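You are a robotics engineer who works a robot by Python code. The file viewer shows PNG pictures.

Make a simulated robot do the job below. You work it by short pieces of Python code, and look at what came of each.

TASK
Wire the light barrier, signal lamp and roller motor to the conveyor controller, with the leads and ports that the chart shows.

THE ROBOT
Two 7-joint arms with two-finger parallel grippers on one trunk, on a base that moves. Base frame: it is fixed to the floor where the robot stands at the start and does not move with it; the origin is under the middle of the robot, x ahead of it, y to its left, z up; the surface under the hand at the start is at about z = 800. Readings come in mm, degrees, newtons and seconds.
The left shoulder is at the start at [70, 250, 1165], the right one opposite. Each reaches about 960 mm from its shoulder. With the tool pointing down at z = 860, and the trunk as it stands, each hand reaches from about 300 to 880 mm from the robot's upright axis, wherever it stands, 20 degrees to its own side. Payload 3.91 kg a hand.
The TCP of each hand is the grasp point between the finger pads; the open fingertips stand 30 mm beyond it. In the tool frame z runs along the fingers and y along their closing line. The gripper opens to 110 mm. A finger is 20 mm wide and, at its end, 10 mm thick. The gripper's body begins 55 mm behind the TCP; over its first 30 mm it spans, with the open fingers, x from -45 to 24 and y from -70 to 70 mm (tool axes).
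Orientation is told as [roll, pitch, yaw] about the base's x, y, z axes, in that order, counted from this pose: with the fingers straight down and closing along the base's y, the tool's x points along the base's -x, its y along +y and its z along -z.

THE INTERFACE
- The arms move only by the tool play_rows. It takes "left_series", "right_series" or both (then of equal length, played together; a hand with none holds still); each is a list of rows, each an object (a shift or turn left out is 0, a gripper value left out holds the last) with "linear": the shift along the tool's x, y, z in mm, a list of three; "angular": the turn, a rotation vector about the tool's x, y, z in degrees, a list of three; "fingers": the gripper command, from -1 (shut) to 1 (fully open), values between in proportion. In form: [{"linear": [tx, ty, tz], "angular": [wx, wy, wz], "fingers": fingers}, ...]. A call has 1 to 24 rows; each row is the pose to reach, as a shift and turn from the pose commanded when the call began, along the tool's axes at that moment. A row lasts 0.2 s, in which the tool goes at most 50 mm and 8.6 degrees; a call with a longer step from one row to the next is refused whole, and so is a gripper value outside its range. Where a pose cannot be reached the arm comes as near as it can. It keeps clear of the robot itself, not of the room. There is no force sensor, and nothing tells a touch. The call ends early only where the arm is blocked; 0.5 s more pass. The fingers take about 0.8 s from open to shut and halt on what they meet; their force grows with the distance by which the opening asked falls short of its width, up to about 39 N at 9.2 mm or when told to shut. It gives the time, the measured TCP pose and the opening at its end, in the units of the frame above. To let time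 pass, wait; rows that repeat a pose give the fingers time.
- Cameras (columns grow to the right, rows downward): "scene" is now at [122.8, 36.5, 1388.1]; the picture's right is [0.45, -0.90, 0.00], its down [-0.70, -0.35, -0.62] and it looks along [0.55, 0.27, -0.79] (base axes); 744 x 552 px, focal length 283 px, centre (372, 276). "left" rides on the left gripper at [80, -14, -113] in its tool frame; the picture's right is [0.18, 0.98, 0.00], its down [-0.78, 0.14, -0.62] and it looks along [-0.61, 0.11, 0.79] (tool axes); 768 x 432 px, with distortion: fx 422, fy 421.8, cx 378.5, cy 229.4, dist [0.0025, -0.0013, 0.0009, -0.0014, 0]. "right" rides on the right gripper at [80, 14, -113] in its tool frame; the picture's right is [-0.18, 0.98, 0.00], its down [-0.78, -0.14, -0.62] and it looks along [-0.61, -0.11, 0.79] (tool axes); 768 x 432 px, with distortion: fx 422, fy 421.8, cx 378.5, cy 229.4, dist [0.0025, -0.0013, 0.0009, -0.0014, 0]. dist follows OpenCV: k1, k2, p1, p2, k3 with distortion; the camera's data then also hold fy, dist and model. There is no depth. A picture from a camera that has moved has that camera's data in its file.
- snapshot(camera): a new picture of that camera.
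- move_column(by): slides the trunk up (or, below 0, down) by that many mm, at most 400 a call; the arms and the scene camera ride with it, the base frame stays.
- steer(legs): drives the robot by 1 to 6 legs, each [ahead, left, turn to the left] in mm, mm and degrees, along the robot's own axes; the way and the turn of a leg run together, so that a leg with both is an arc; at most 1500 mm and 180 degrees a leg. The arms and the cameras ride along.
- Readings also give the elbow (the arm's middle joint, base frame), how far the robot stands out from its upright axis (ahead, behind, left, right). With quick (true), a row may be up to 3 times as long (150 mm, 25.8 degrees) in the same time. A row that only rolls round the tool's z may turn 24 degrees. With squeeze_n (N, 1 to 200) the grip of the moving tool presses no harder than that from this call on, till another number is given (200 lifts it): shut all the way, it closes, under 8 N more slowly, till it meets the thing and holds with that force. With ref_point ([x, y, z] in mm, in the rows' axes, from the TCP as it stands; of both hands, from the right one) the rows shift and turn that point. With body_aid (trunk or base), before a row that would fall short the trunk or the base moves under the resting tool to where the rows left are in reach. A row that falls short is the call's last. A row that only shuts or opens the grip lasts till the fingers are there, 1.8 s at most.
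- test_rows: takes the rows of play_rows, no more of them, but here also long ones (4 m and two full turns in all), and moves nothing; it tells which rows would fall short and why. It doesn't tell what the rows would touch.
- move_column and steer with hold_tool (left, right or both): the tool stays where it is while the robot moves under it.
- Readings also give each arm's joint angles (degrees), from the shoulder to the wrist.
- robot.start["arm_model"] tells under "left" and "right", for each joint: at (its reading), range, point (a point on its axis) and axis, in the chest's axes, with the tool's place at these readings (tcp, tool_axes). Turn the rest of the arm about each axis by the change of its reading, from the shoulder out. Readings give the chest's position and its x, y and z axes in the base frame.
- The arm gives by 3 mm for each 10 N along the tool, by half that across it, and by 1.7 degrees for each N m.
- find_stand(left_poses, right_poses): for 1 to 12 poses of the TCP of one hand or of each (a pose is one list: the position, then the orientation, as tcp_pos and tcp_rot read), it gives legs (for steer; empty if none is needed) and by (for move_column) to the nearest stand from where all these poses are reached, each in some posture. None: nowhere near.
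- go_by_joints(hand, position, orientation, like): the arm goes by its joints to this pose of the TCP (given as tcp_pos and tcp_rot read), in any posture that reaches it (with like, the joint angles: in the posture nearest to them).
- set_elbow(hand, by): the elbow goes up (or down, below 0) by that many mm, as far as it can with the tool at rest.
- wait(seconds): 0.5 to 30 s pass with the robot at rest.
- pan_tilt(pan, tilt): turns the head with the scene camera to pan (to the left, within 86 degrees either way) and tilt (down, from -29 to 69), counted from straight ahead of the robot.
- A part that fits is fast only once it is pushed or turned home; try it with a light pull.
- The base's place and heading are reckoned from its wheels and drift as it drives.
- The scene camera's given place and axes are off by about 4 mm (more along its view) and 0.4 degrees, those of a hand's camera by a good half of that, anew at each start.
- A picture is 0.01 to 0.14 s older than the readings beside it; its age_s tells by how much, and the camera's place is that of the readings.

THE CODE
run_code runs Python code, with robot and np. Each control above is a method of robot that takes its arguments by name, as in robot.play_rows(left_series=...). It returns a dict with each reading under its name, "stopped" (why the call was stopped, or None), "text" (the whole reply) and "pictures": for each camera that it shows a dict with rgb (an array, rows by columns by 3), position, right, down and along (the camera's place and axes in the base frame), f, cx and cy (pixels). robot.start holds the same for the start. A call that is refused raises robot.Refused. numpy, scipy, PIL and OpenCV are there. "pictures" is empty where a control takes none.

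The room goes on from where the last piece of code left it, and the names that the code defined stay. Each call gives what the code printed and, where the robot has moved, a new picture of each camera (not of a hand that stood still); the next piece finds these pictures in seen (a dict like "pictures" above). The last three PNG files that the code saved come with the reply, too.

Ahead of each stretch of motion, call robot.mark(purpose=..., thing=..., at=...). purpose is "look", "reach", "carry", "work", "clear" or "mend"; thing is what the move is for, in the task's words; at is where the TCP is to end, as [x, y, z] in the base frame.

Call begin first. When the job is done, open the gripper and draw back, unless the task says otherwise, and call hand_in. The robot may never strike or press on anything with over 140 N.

Request:
begin()

```text
The code runs in /workdir/runs/start0.
time: 0.0
left_tcp_pos: [411.0, 466.4, 1087.3]
left_tcp_rot: [-0.1, 0.0, 0.0]
left_grip_width: 110.0
left_joint angles: [4.2, 100.2, 8.1, 120.9, 105.1, -95.1, 31.9]
left_elbow: [85.1, 642.5, 1238.0]
right_tcp_pos: [576.1, 36.8, 1099.3]
right_tcp_rot: [-0.1, 0.1, 0.0]
right_grip_width: 109.8
right_joint angles: [90.7, 10.2, -71.9, 85.9, -90.7, 108.1, -104.2]
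right_elbow: [466.5, -299.3, 1177.2]
trunk travel left (down, up): [-600.0, 340.0]
robot x, y, heading: [-1.3, 3.5, 0.2]
stands out: [624.0, 290.0, 724.0, 375.0]
chest position: [4.2, 1.2, 1164.8]
chest axes: [[1.0, 0.0, -0.0034], [0.0, 1.0, -0.0018], [0.0034, 0.0018, 1.0]]
head pan, tilt: [26.4, 51.7]
at 0 s; pictures: scene, right, left
```

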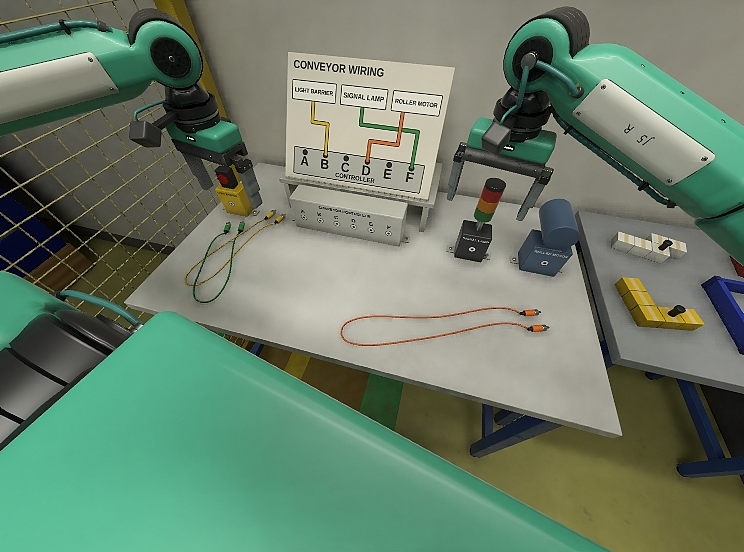

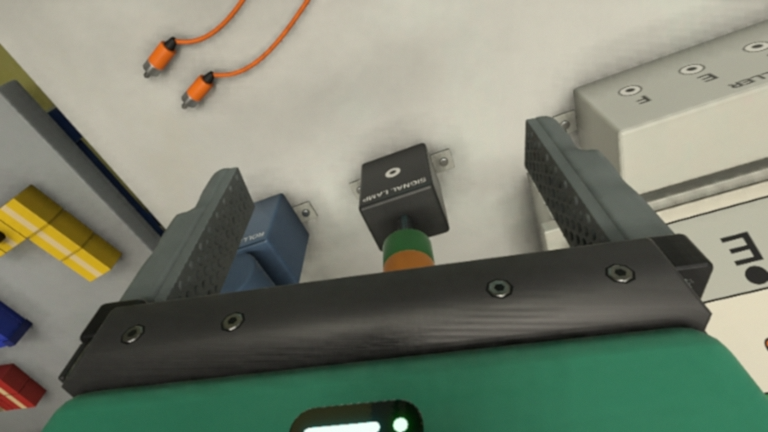

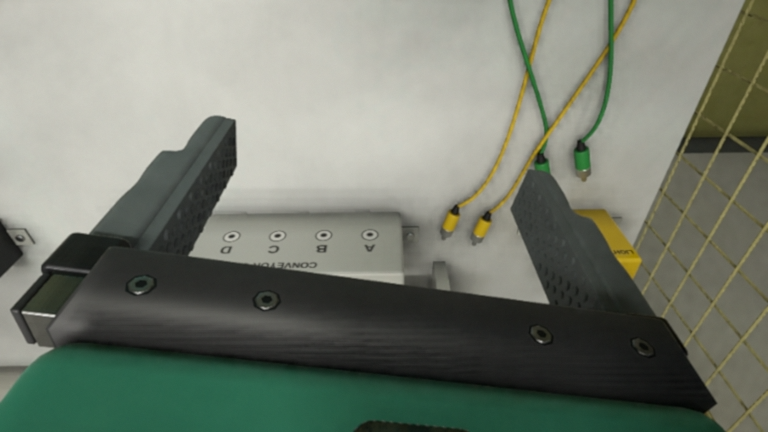

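```python
import cv2, os, json
from PIL import Image
print(os.getcwd(), os.listdir('.'))
S=robot.start
print(S.keys())
print(S['text'])
print(json.dumps(S['arm_model'],default=str))
for k,p in S['pictures'].items():
    print(k,{a:b for a,b in p.items() if a!='rgb'})
def crop(p,x0,y0,x1,y1,s,name):
    im=p['rgb'][y0:y1,x0:x1]
    im=cv2.resize(im,None,fx=s,fy=s,interpolation=cv2.INTER_CUBIC)
    Image.fromarray(im).save(name)
sc=S['pictures']['scene']
crop(sc,270,40,470,260,5,'a.png')
crop(sc,160,150,320,320,6,'b.png')
crop(sc,430,160,600,350,6,'c.png')
```

```text
/workdir/runs/start0 ['now.json', '.link', '.new', '.mark', '.shown', 'printed.txt', 'pics']
dict_keys(['stopped', 'text', 'time', 'left_tcp_pos', 'left_tcp_rot', 'left_grip_width', 'left_joint angles', 'left_elbow', 'right_tcp_pos', 'right_tcp_rot', 'right_grip_width', 'right_joint angles', 'right_elbow', 'trunk travel left (down, up)', 'robot x, y, heading', 'stands out', 'chest position', 'chest axes', 'head pan, tilt', 'pictures', 'arm_model'])
time: 0.0
left_tcp_pos: [411.0, 466.4, 1087.3]
left_tcp_rot: [-0.1, 0.0, 0.0]
left_grip_width: 110.0
left_joint angles: [4.2, 100.2, 8.1, 120.9, 105.1, -95.1, 31.9]
left_elbow: [85.1, 642.5, 1238.0]
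right_tcp_pos: [576.1, 36.8, 1099.3]
right_tcp_rot: [-0.1, 0.1, 0.0]
right_grip_width: 109.8
right_joint angles: [90.7, 10.2, -71.9, 85.9, -90.7, 108.1, -104.2]
right_elbow: [466.5, -299.3, 1177.2]
trunk travel left (down, up): [-600.0, 340.0]
robot x, y, heading: [-1.3, 3.5, 0.2]
stands out: [624.0, 290.0, 724.0, 375.0]
chest position: [4.2, 1.2, 1164.8]
chest axes: [[1.0, 0.0, -0.0034], [0.0, 1.0, -0.0018], [0.0034, 0.0018, 1.0]]
head pan, tilt: [26.4, 51.7]
{"left": {"at": [4.24, 100.23, 8.14, 120.92, 105.05, -95.14, 31.93], "range": [[-66.0, 170.0], [-23.0, 147.0], [-147.0, 147.0], [2.0, 144.0], [-164.0, 164.0], [-115.0, 115.0], [-172.0, 172.0]], "point": [[66.1, 172.3, 0.9], [66.1, 247.9, 1.0], [64.4, 365.9, 22.5], [80.1, 640.9, 76.8], [189.9, 595.0, 93.1], [402.4, 462.3, 116.5], [402.7, 462.5, 61.5]], "axis": [[0.0, -1.0, -0.0018], [0.997, -0.0001, 0.0772], [0.0137, -0.9838, -0.1788], [0.2165, 0.1775, -0.96], [-0.8445, 0.5275, -0.0929], [-0.5293, -0.8484, -0.0056], [-0.0058, -0.003, 1.0]], "slides": [false, false, false, false, false, false, false], "tcp": [403.5, 462.9, -73.5], "tool_axes": [[-1.0, 0.0005, -0.0058], [0.0005, 1.0, 0.003], [0.0058, 0.003, -1.0]]}, "right": {"at": [90.69, 10.15, -71.93, 85.94, -90.74, 108.11, -104.24], "range": [[-66.0, 170.0], [-23.0, 147.0], [-147.0, 147.0], [2.0, 144.0], [-164.0, 164.0], [-115.0, 115.0], [-172.0, 172.0]], "point": [[66.1, -176.5, 0.2], [66.1, -252.1, 0.1], [184.2, -273.3, 1.9], [463.0, -303.9, 12.3], [509.9, -199.8, 49.4], [568.3, 31.8, 128.6], [568.6, 31.9, 73.6]], "axis": [[0.0, -1.0, -0.0018], [0.0154, 0.0018, -0.9999], [0.9842, -0.1763, 0.0148], [-0.0693, -0.307, 0.9492], [0.232, 0.9204, 0.3147], [-0.9693, 0.246, -0.0048], [0.0056, 0.0026, -1.0]], "slides": [false, false, false, false, false, false, false], "tcp":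 [569.4, 32.3, -61.4], "tool_axes": [[-1.0, 0.0001, -0.0056], [0.0001, 1.0, 0.0026], [0.0056, 0.0026, -1.0]]}}
scene {'position': array([ 122.8,   36.5, 1388.1]), 'right': array([ 4.452e-01, -8.954e-01,  1.000e-04]), 'down': array([-0.7048, -0.3506, -0.6167]), 'along': array([ 0.5523,  0.2745, -0.7872]), 'f': 283.3, 'cx': 372.0, 'cy': 276.0, 'age_s': 0.118}
right {'position': array([ 496.9,   50.7, 1211.9]), 'right': array([ 0.1782,  0.984 , -0.0028]), 'down': array([ 0.7776, -0.1391,  0.6133]), 'along': array([ 0.6031, -0.1115, -0.7899]), 'f': 422.0, 'cx': 378.5, 'cy': 229.4, 'fy': 421.8, 'dist': array([ 0.0025, -0.0013,  0.0009, -0.0014,  0.    ]), 'model': 'radial', 'age_s': 0.099}
left {'position': array([ 330.3,  452.1, 1201.7]), 'right': array([-0.1776,  0.9841, -0.001 ]), 'down': array([0.7766, 0.1408, 0.614 ]), 'along': array([ 0.6044,  0.1083, -0.7893]), 'f': 422.0, 'cx': 378.5, 'cy': 229.4, 'fy': 421.8, 'dist': array([ 0.0025, -0.0013,  0.0009, -0.0014,  0.    ]), 'model': 'radial', 'age_s': 0.107}
at 0 s; pictures: a.png, b.png, c.png
```

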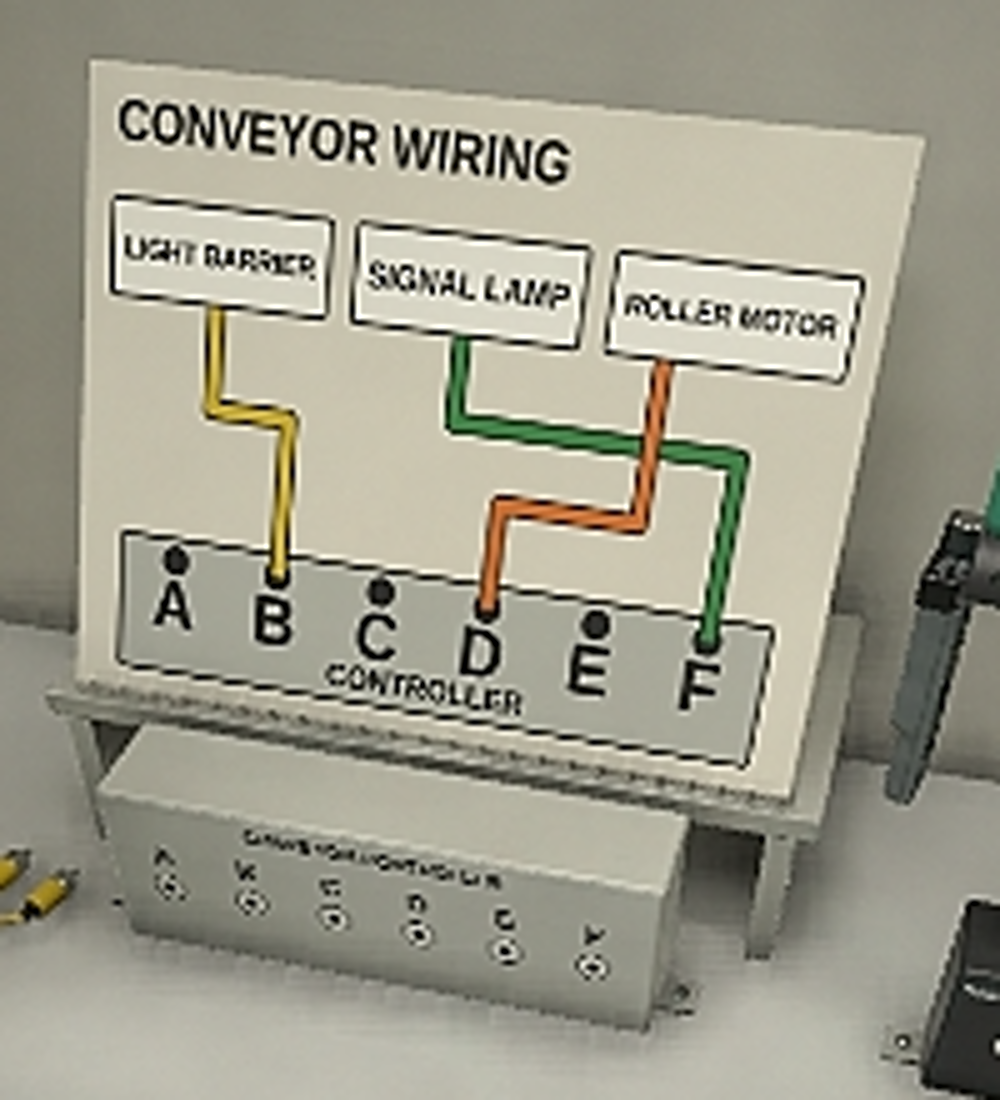

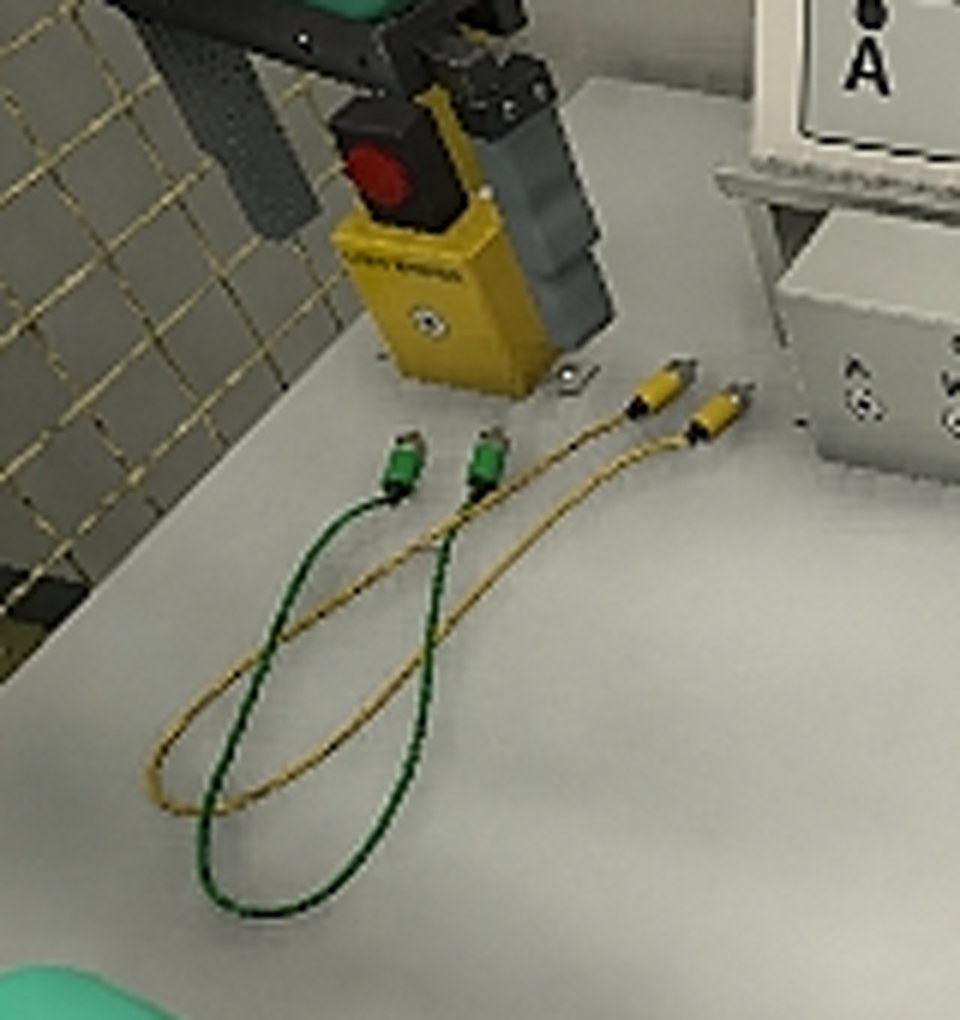

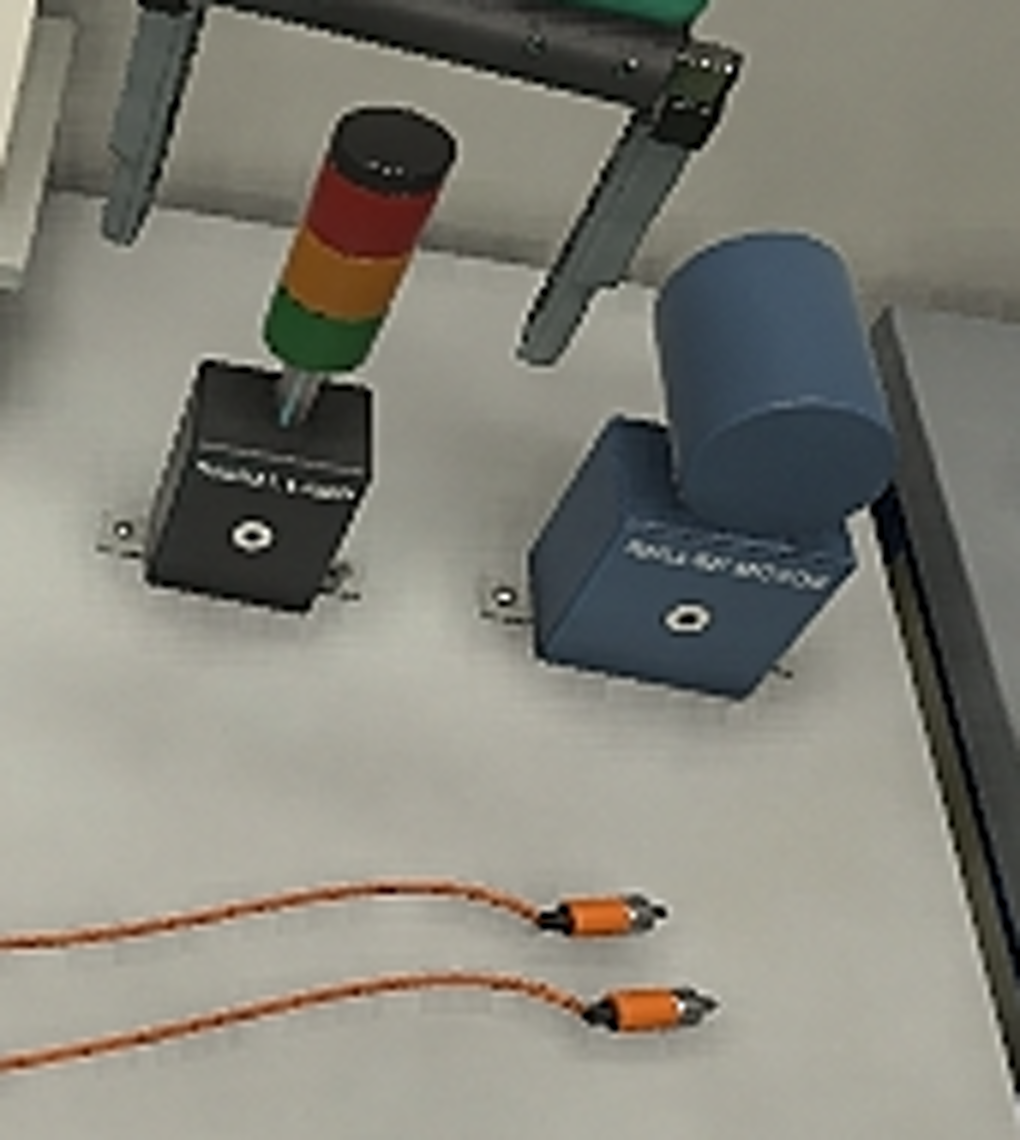

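```python
L0=S['pictures']['left']; R0=S['pictures']['right']
def crop(p,x0,y0,x1,y1,s,name,grid=True,step=None):
    im=p['rgb'][y0:y1,x0:x1]
    im=cv2.resize(im,None,fx=s,fy=s,interpolation=cv2.INTER_CUBIC).copy()
    if grid:
        step=step or (10 if s>=6 else 20)
        for x in range((x0//step+1)*step,x1,step):
            X=int((x-x0+0.5)*s); cv2.line(im,(X,0),(X,8),(255,0,255),1); cv2.putText(im,str(x),(X-12,20),0,0.35,(255,0,255),1)
        for y in range((y0//step+1)*step,y1,step):
            Y=int((y-y0+0.5)*s); cv2.line(im,(0,Y),(8,Y),(255,0,255),1); cv2.putText(im,str(y),(10,Y+4),0,0.35,(255,0,255),1)
    Image.fromarray(im).save(name)
crop(L0,420,110,660,290,5,'a.png')
crop(R0,120,10,280,130,7,'b.png')
crop(L0,190,190,430,300,5,'c.png')
```

```text
at 0 s; pictures: a.png, b.png, c.png
```

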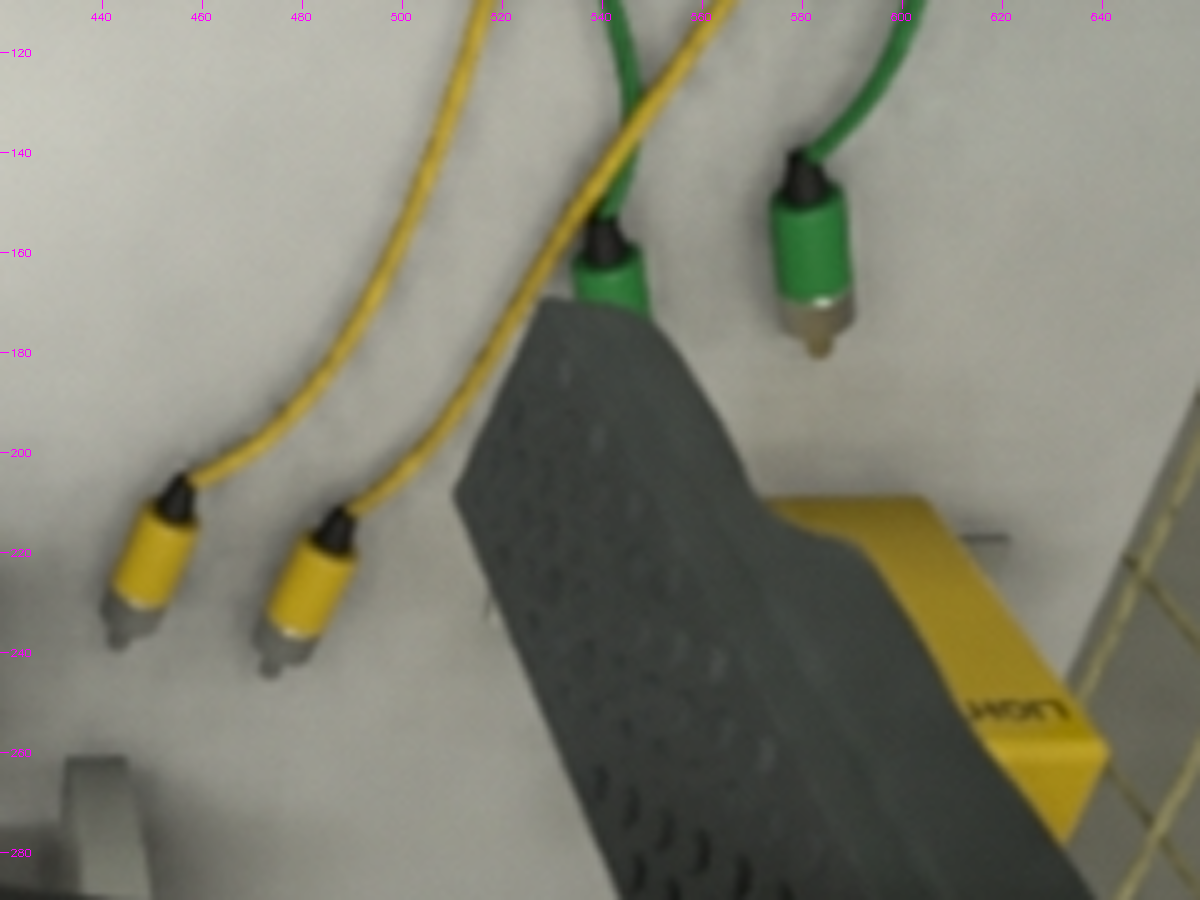

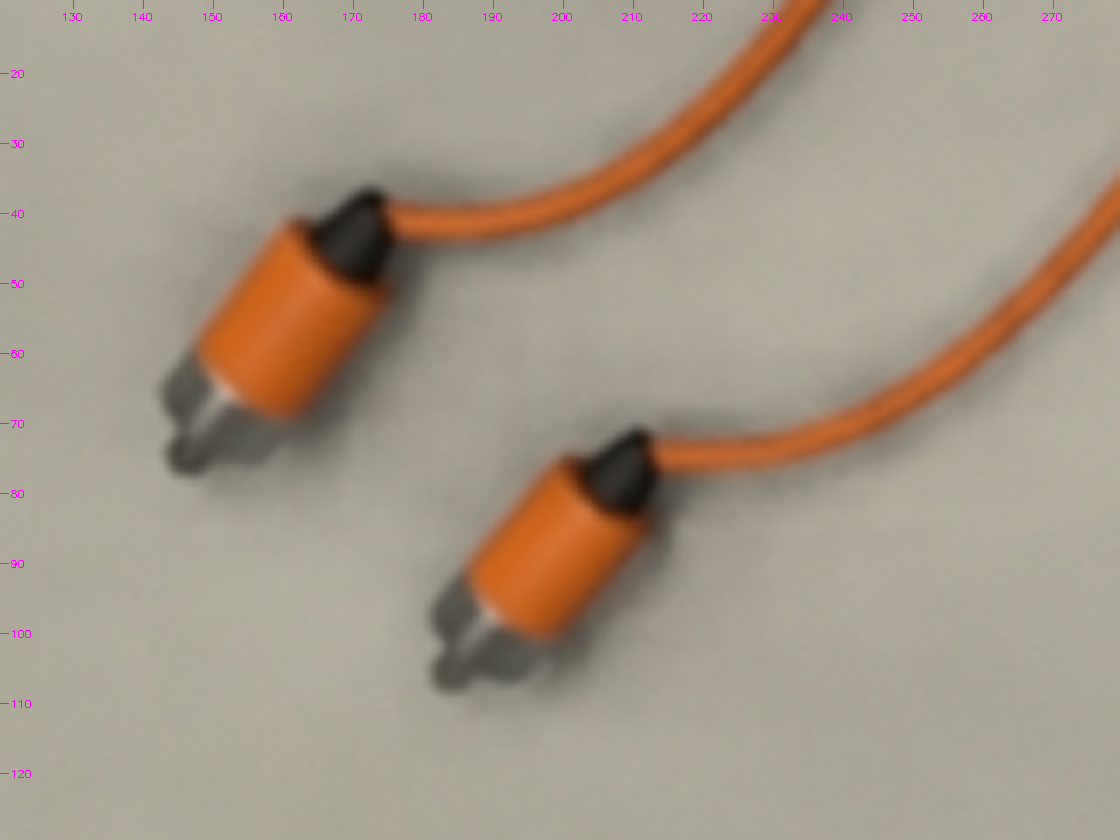

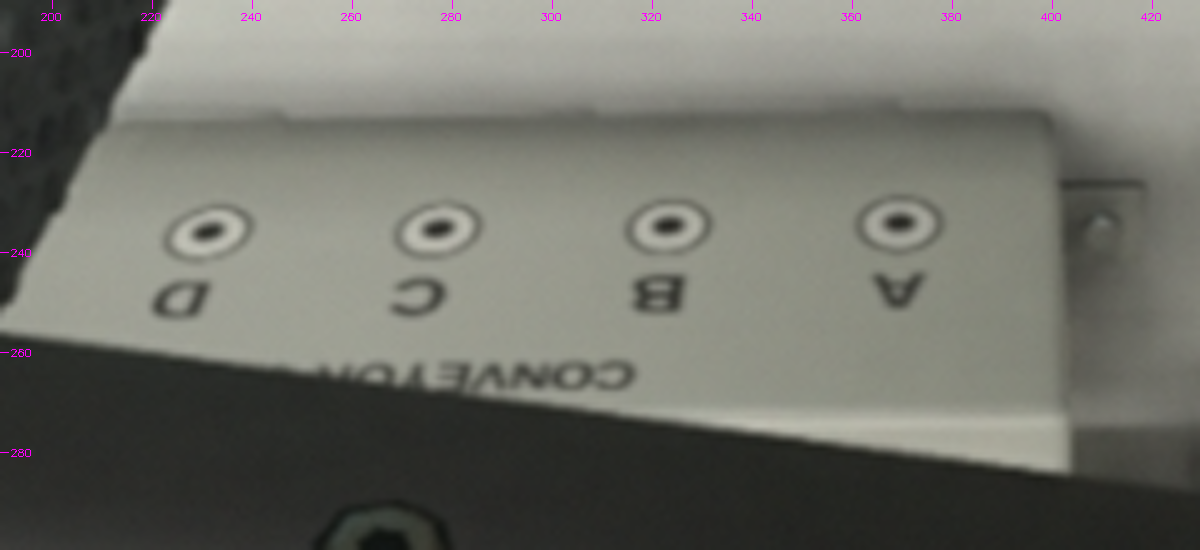

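```python
from scipy.spatial.transform import Rotation as Rot
from scipy.optimize import least_squares
np.set_printoptions(precision=2,suppress=True,linewidth=150)
def Kof(p): return np.array([[p['f'],0,p['cx']],[0,p.get('fy',p['f']),p['cy']],[0,0,1.]])
def Rof(p):
    M=np.array([p['right'],p['down'],p['along']]).T
    U,_,Vt=np.linalg.svd(M); return U@Vt
def ray(p,u,v):
    d=p.get('dist',np.zeros(5))
    x=cv2.undistortPoints(np.array([[[u,v]]],float),Kof(p),np.array(d,float))[0,0]
    r=Rof(p)@np.array([x[0],x[1],1]); return np.array(p['position'],float),r/np.linalg.norm(r)
def proj(p,X):
    X=np.atleast_2d(np.array(X,float)); c=(X-p['position'])@Rof(p)
    d=p.get('dist',np.zeros(5))
    uv,_=cv2.projectPoints(c,np.zeros(3),np.zeros(3),Kof(p),np.array(d,float))
    return uv.reshape(-1,2).squeeze()
def onz(p,u,v,z):
    o,r=ray(p,u,v); return o+r*(z-o[2])/r[2]
def tri(obs):
    A=np.zeros((3,3));b=np.zeros(3)
    for p,u,v in obs:
        o,r=ray(p,u,v); M=np.eye(3)-np.outer(r,r); A+=M;b+=M@o
    X=np.linalg.solve(A,b)
    return X,[np.round(proj(p,X)-[u,v],1) for p,u,v in obs]
def sa(X,Y): return (270+X/5-0.5,40+Y/5-0.5)
def sb(X,Y): return (160+X/6-0.5,150+Y/6-0.5)
def scc(X,Y): return (430+X/6-0.5,160+Y/6-0.5)
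def la(X,Y): return (420+X/5-0.5,110+Y/5-0.5)
def lc(X,Y): return (190+X/5-0.5,190+Y/5-0.5)
def rb(X,Y): return (120+X/7-0.5,10+Y/7-0.5)
print('A',tri([(sc,*sa(170,886)),(L0,*lc(899,223))]))
print('B',tri([(sc,*sa(251,902)),(L0,*lc(668,226))]))
print('C',tri([(sc,*sa(334,918)),(L0,*lc(438,229))]))
print('D',tri([(sc,*sa(419,934)),(L0,*lc(208,232)),(R0,756,46)]))
print('E',tri([(sc,*sa(505,950)),(R0,692,69)]))
print('F',tri([(sc,*sa(592,967)),(R0,630,90.5)]))
print('lamp',tri([(sc,*scc(252,536)),(R0,392.5,172.5)]))
print('y1',tri([(sc,*sb(718,414)),(L0,*la(155,562))]))
print('y2',tri([(sc,*sb(660,388)),(L0,*la(310,592))]))
print('g2',tri([(sc,*sb(403,468)),(L0,*la(811,252))]))
print('o1',tri([(sc,*scc(645,1010)),(R0,*rb(292,318))]))
print('o2',tri([(sc,*scc(598,916)),(R0,*rb(557,547))]))
crop(R0,540,20,768,200,5,'a.png')
crop(R0,220,130,480,300,4,'b.png')
```

```text
A (array([600.12, 490.91, 858.5 ]), [array([ 0.1, -0.2]), array([ 0.2, -0.6])])
B (array([610.99, 443.76, 856.52]), [array([ 0.1, -0.2]), array([ 0.2, -0.6])])
C (array([622.06, 396.2 , 854.55]), [array([ 0.1, -0.2]), array([ 0.1, -0.6])])
D (array([643.37, 347.12, 841.74]), [array([2.3, 0.7]), array([2.3, 0.3]), array([ 8. , -3.1])])
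E (array([663.  , 307.41, 828.2 ]), [array([0.8, 1.1]), array([4.6, 1.2])])
F (array([673.8 , 257.07, 827.19]), [array([0.9, 1. ]), array([4.5, 1. ])])
lamp (array([714.35,  28.2 , 834.19]), [array([1.4, 0.2]), array([ 3.2, -1.1])])
y1 (array([592.58, 581.17, 824.36]), [array([ 0.3, -0.4]), array([ 0.5, -1.3])])
y2 (array([592.41, 616.51, 827.72]), [array([ 0.2, -0.4]), array([ 0.4, -1.1])])
g2 (array([490.43, 686.86, 829.21]), [array([ 0.9, -0.6]), array([ 2.2, -2.6])])
o1 (array([ 571.76, -169.48,  797.83]), [array([ 0.9, -0.1]), array([ 1.7, -1.2])])
o2 (array([ 606.52, -147.12,  799.28]), [array([ 1. , -0.1]), array([ 1.8, -1.2])])
at 0 s; pictures: a.png, b.png
```

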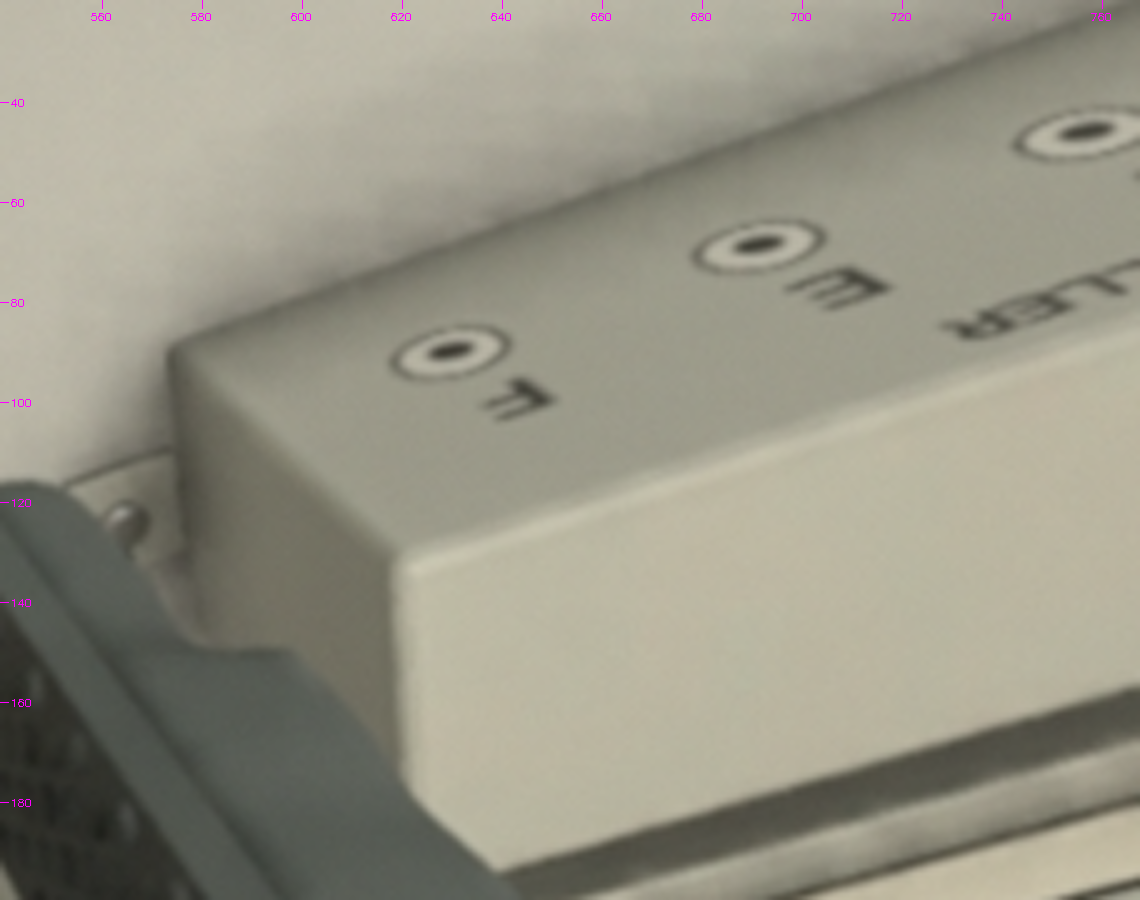

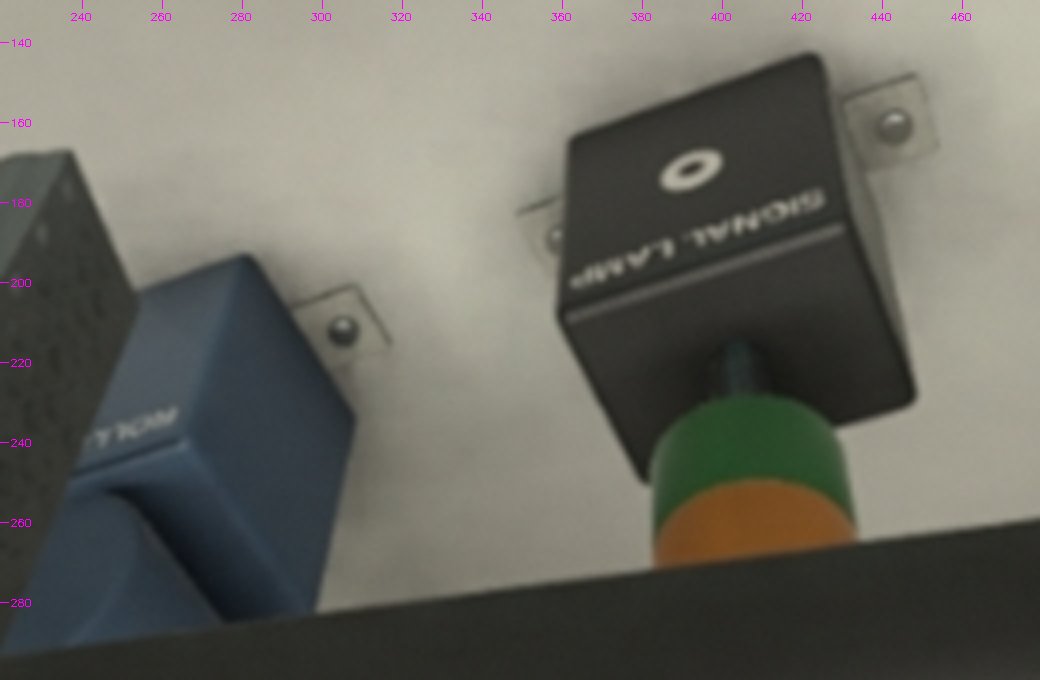

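```python
def avg(cam,n=4):
    ps=[robot.snapshot(camera=cam)['pictures'][cam] for i in range(n)]
    p=dict(ps[-1]); p['rgb']=np.mean([q['rgb'].astype(float) for q in ps],0).round().astype(np.uint8); return p
sc=avg('scene',6); L0=avg('left',3); R0=avg('right',3)
print(sc['position'],L0['position'],R0['position'])
crop(L0,490,0,660,160,6,'a.png')
crop(sc,175,200,295,310,9,'b.png')
crop(sc,0,0,744,552,2,'c.png',step=50)
```

```text
[ 122.8   36.5 1388.1] [ 330.3  452.1 1201.7] [ 496.9   50.7 1211.9]
at 0 s; pictures: a.png, b.png, c.png
```

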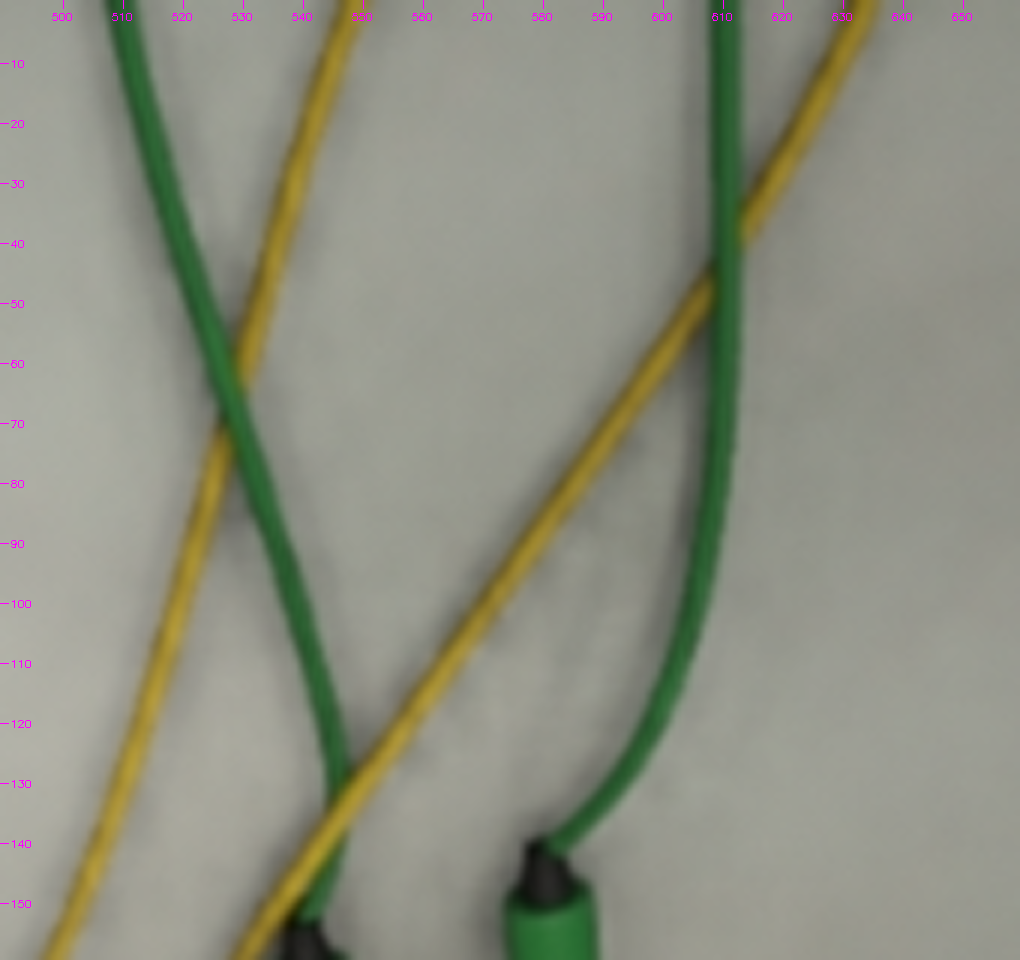

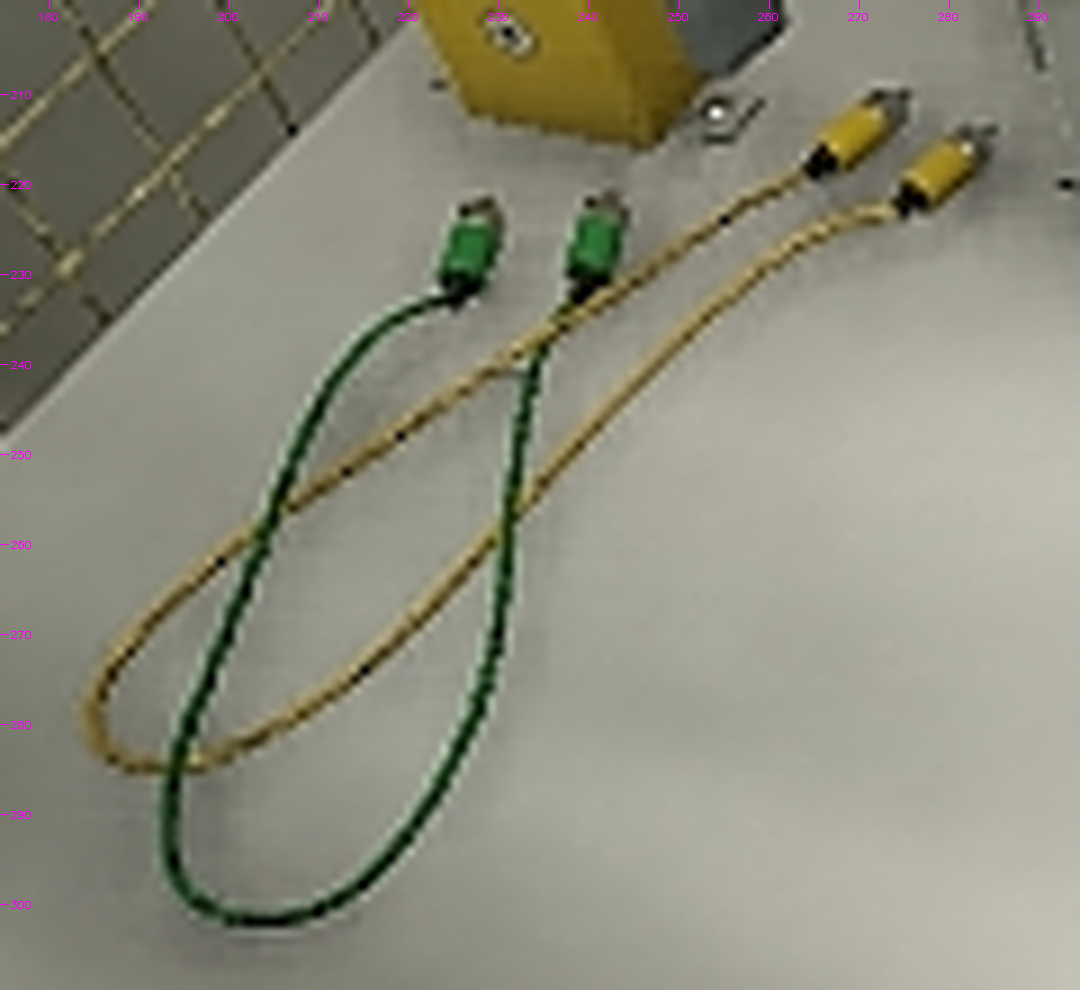

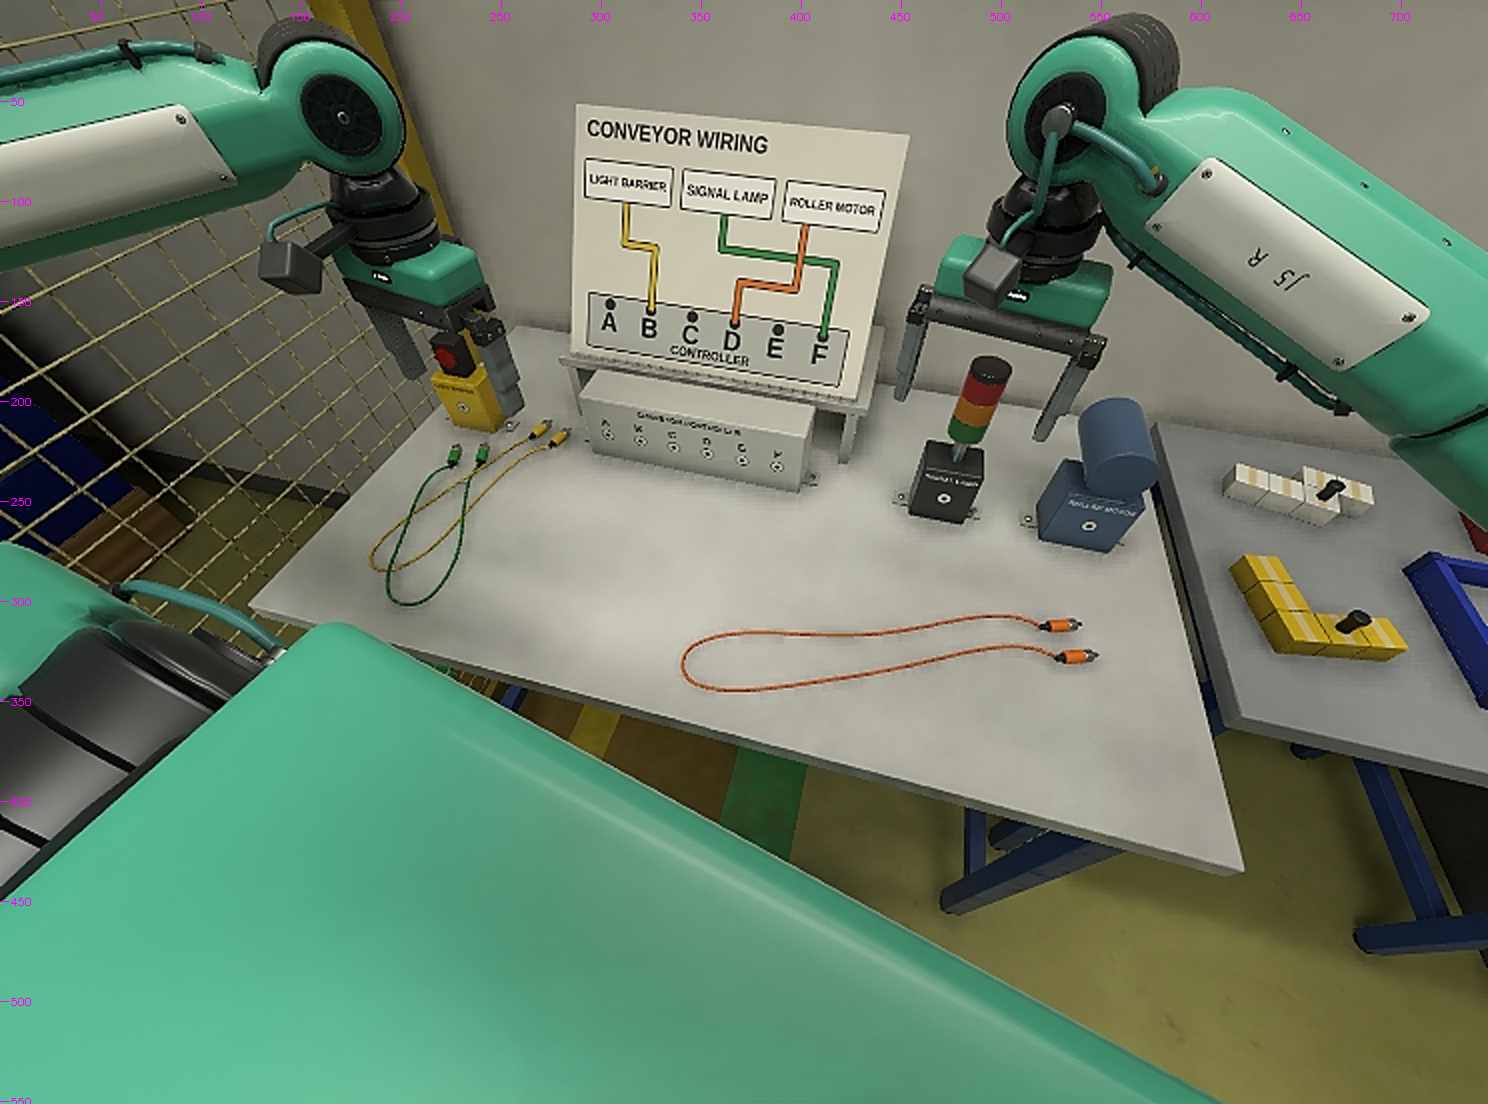

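```python
crop(sc,285,190,420,255,9,'a.png')
crop(sc,440,210,585,340,8,'b.png')
crop(sc,205,155,275,225,12,'c.png')
```

```text
at 0 s; pictures: a.png, b.png, c.png
```

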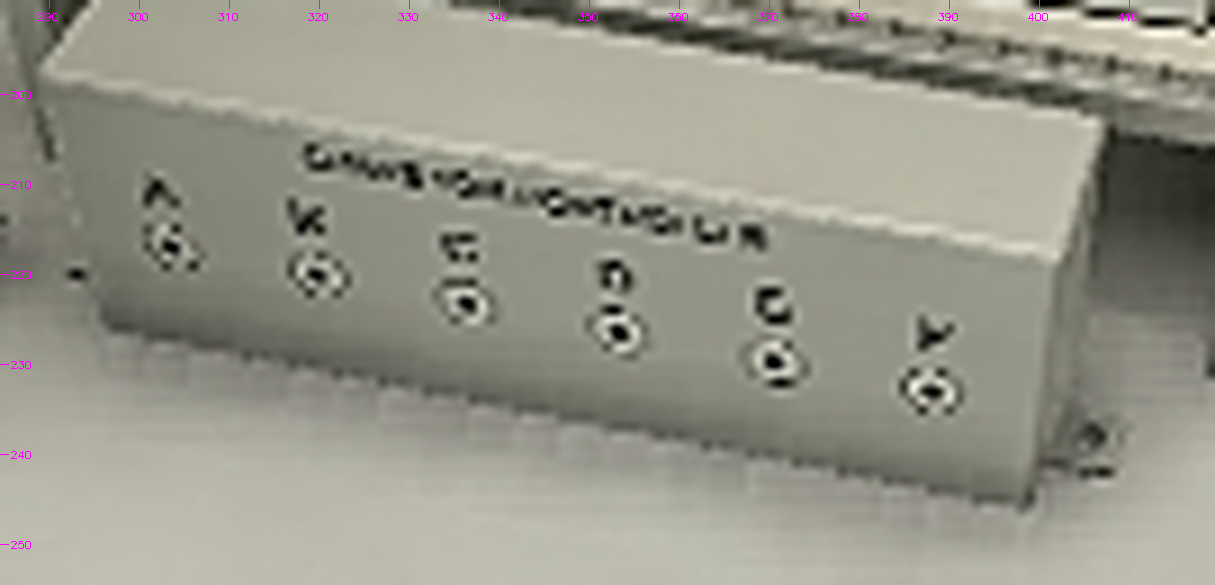

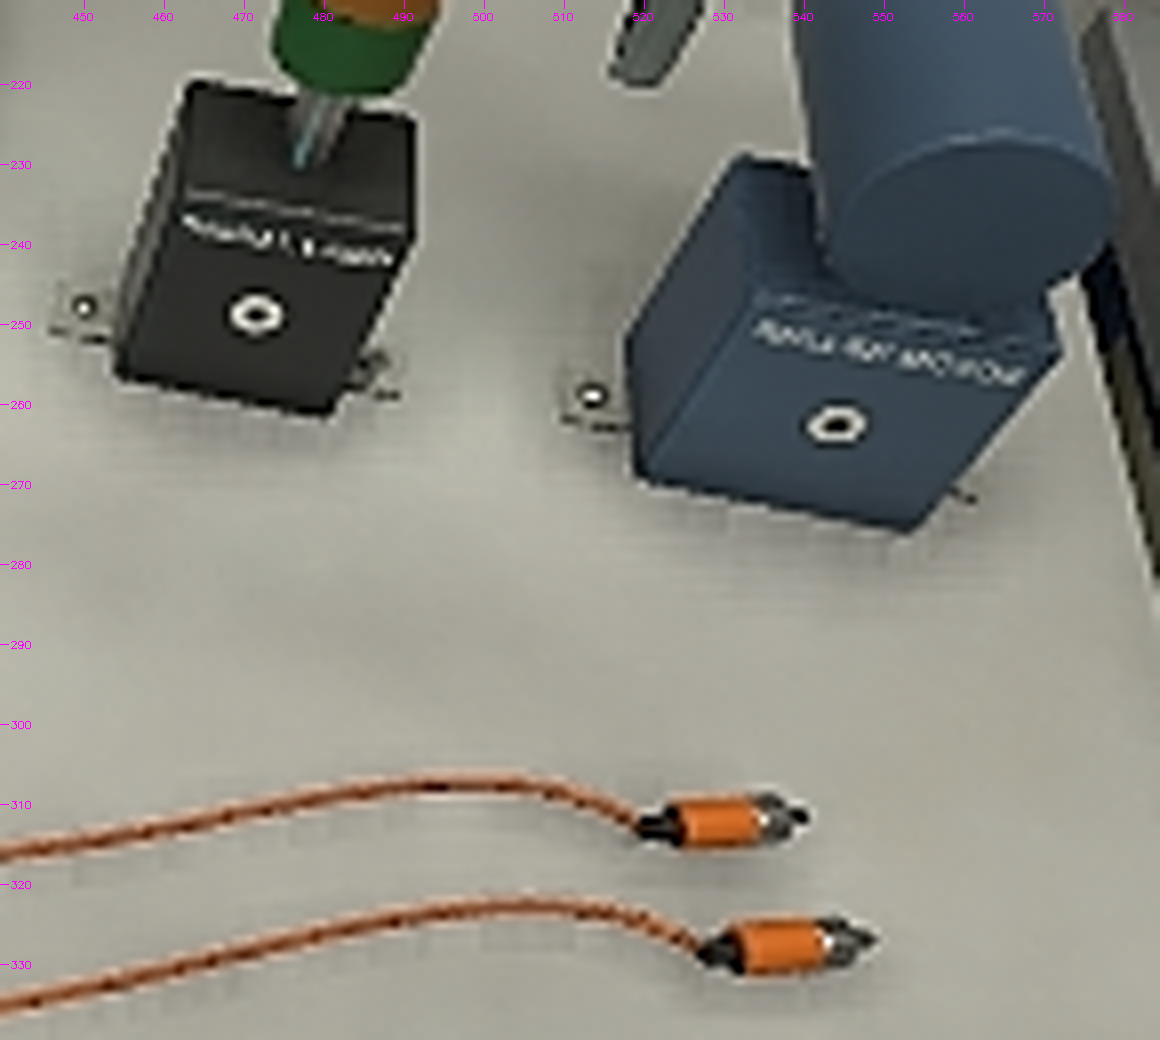

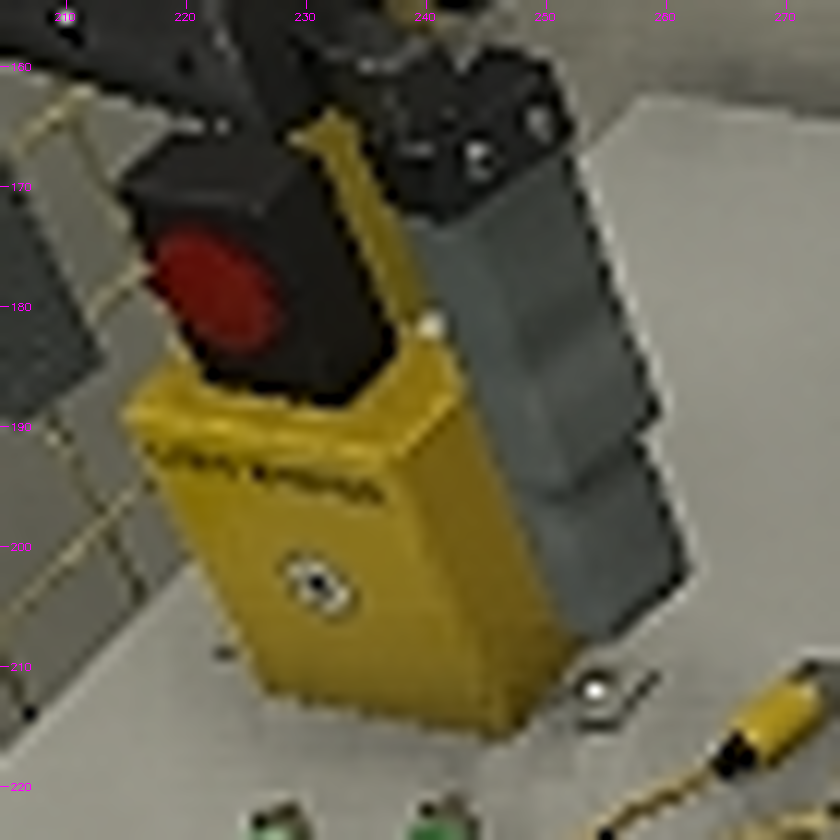

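```python
def px(x0,y0,s): return lambda X,Y:(x0+X/s-0.5,y0+Y/s-0.5)
fa=px(285,190,9); fb=px(440,210,8); fc=px(205,155,12); fd=px(175,200,9); ra=px(540,20,5); rbb=px(220,130,4)
sc['cam']='scene';L0['cam']='left';R0['cam']='right'
OBS=[]
def ob(name,p,uv,s=0.5): OBS.append((name,p,np.array(uv,float),s))
for n,XY in zip('ABCDEF',[(171,246),(317,274),(466,303),(618,332),(773,361),(931,390)]): ob(n,sc,fa(*XY),0.4)
for n,XY in zip('ABCD',[(899,223),(668,226),(438,229),(208,232)]): ob(n,L0,lc(*XY),0.4)
for n,XY in zip('DEF',[(1087,132),(758,245),(450,351)]): ob(n,R0,ra(*XY),0.4)
ob('lamp',sc,fb(256,314),0.4); ob('lamp',R0,rbb(691,170),0.4)
ob('s1',sc,fb(84,307)); ob('s1',R0,rbb(895,125))
ob('s2',sc,fb(592,395)); ob('s2',R0,rbb(343,330))
ob('s3',sc,fa(1092,436)); ob('s3',R0,ra(125,525))
ob('o1',sc,fb(783,946),0.7); ob('o1',R0,rb(292,318),1)
ob('o2',sc,fb(720,821),0.7); ob('o2',R0,rb(557,547),1)
ob('y1',sc,fd(943,170),0.7); ob('y1',L0,la(155,562),1)
ob('y2',sc,fd(855,135),0.7); ob('y2',L0,la(310,592),1)
ob('g2',sc,fd(471,252),0.7); ob('g2',L0,la(811,250),1)
lx=px(490,0,6)
ob('x1',sc,fd(510,522),0.7); ob('x1',L0,lx(233,395),1)
ob('x2',sc,fd(270,520),0.7); ob('x2',L0,lx(727,250),1)
CAL={'scene':np.zeros(6),'left':np.zeros(6),'right':np.zeros(6)}
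def corr(p,c=None):
    c=CAL[p['cam']] if c is None else c
    R=Rof(p); q=dict(p); q['position']=np.array(p['position'])+R@c[:3]
    R2=R@Rot.from_rotvec(np.radians(c[3:])).as_matrix()
    q['right'],q['down'],q['along']=R2.T
    if p['cam']=='scene': q['cx']=371.5;q['cy']=275.5
    return q
def BA(extra=None,verbose=True):
    names=sorted({o[0] for o in OBS})
    X0=[tri([(corr(o[1]),*o[2]) for o in OBS if o[0]==n])[0] for n in names]
    cams=['scene','left','right']
    sig={'scene':np.array([3,3,5,.4,.4,.4]),'left':np.array([2,2,3,.25,.25,.25]),'right':np.array([2,2,3,.25,.25,.25])}
    def res(x):
        C={c:x[6*i:6*i+6] for i,c in enumerate(cams)}
        P={n:x[18+3*i:21+3*i] for i,n in enumerate(names)}
        r=[C[c]/sig[c] for c in cams]
        cache={}
        for n,p,uv,s in OBS:
            if id(p) not in cache: cache[id(p)]=corr(p,C[p['cam']])
            r.append((proj(cache[id(p)],P[n])-uv)/s)
        if extra: r.append(np.array(extra(P)))
        return np.concatenate(r)
    x0=np.concatenate([CAL[c] for c in cams]+X0)
    s=least_squares(res,x0)
    cov=np.linalg.inv(s.jac.T@s.jac); sd=np.sqrt(np.diag(cov))
    for i,c in enumerate(cams):
        CAL[c]=s.x[6*i:6*i+6]
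        if verbose: print(c,CAL[c],sd[6*i:6*i+6])
    P={n:s.x[18+3*i:21+3*i] for i,n in enumerate(names)}
    if verbose:
        for i,n in enumerate(names): print(n,P[n],sd[18+3*i:21+3*i])
        print('cost',s.cost*2,len(s.fun)-len(x0))
    return P
def extra(P):
    r=[]
    for n in 'BCDEF': r.append((P[n][2]-P['A'][2])/0.2)
    for a,b,c in ['ABC','BCD','CDE','DEF']: r+=list((P[a]+P[c]-2*P[b])[:2]/0.2)
    for n in ['o2','y1','y2','g2']: r.append((P[n][2]-P['o1'][2])/0.7)
    for n in ['s2','s3']: r.append((P[n][2]-P['s1'][2])/0.5)
    return r
P=BA(extra)
d=P['A']-P['F'];print(np.linalg.norm(d)/5,np.degrees(np.arctan2(-d[0],d[1])))
```

```text
scene [ 1.44  0.81  4.49  0.    0.4  -0.11] [2.55 2.64 3.15 0.22 0.19 0.18]
left [ 0.69 -0.18  1.26  0.02  0.07 -0.  ] [1.92 1.72 2.31 0.21 0.23 0.2 ]
right [-0.31  0.46 -3.01  0.1  -0.   -0.01] [1.79 1.75 2.27 0.23 0.21 0.19]
A [614.99 494.16 839.68] [2.95 2.78 3.8 ]
B [624.82 444.7  839.69] [2.94 2.52 3.8 ]
C [634.67 395.25 839.68] [2.96 2.29 3.8 ]
D [644.55 345.8  839.66] [2.98 2.11 3.8 ]
E [654.48 296.37 839.66] [3.02 1.95 3.8 ]
F [664.43 246.96 839.7 ] [3.08 1.86 3.8 ]
g2 [505.85 704.89 799.93] [3.11 5.02 4.75]
lamp [712.63  24.61 835.82] [4.32 2.42 5.59]
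o1 [ 570.53 -172.27  799.92] [3.02 3.99 4.71]
o2 [ 605.84 -150.62  799.94] [3.25 3.83 4.74]
s1 [731.5   80.07 795.62] [4.31 2.24 5.48]
s2 [771.81 -91.   795.58] [4.93 3.59 5.49]
s3 [711.08 209.28 795.66] [4.03 2.29 5.47]
x1 [424.61 612.74 794.37] [2.73 4.3  6.29]
x2 [390.75 676.45 796.87] [2.66 5.42 6.81]
y1 [611.   590.5  799.92] [3.8  3.9  4.75]
y2 [612.84 629.62 799.92] [3.89 4.29 4.75]
cost 9.133282363409302 38
50.41773232761048 11.311080992416827
at 0 s; pictures: none, as the robot has not moved
```

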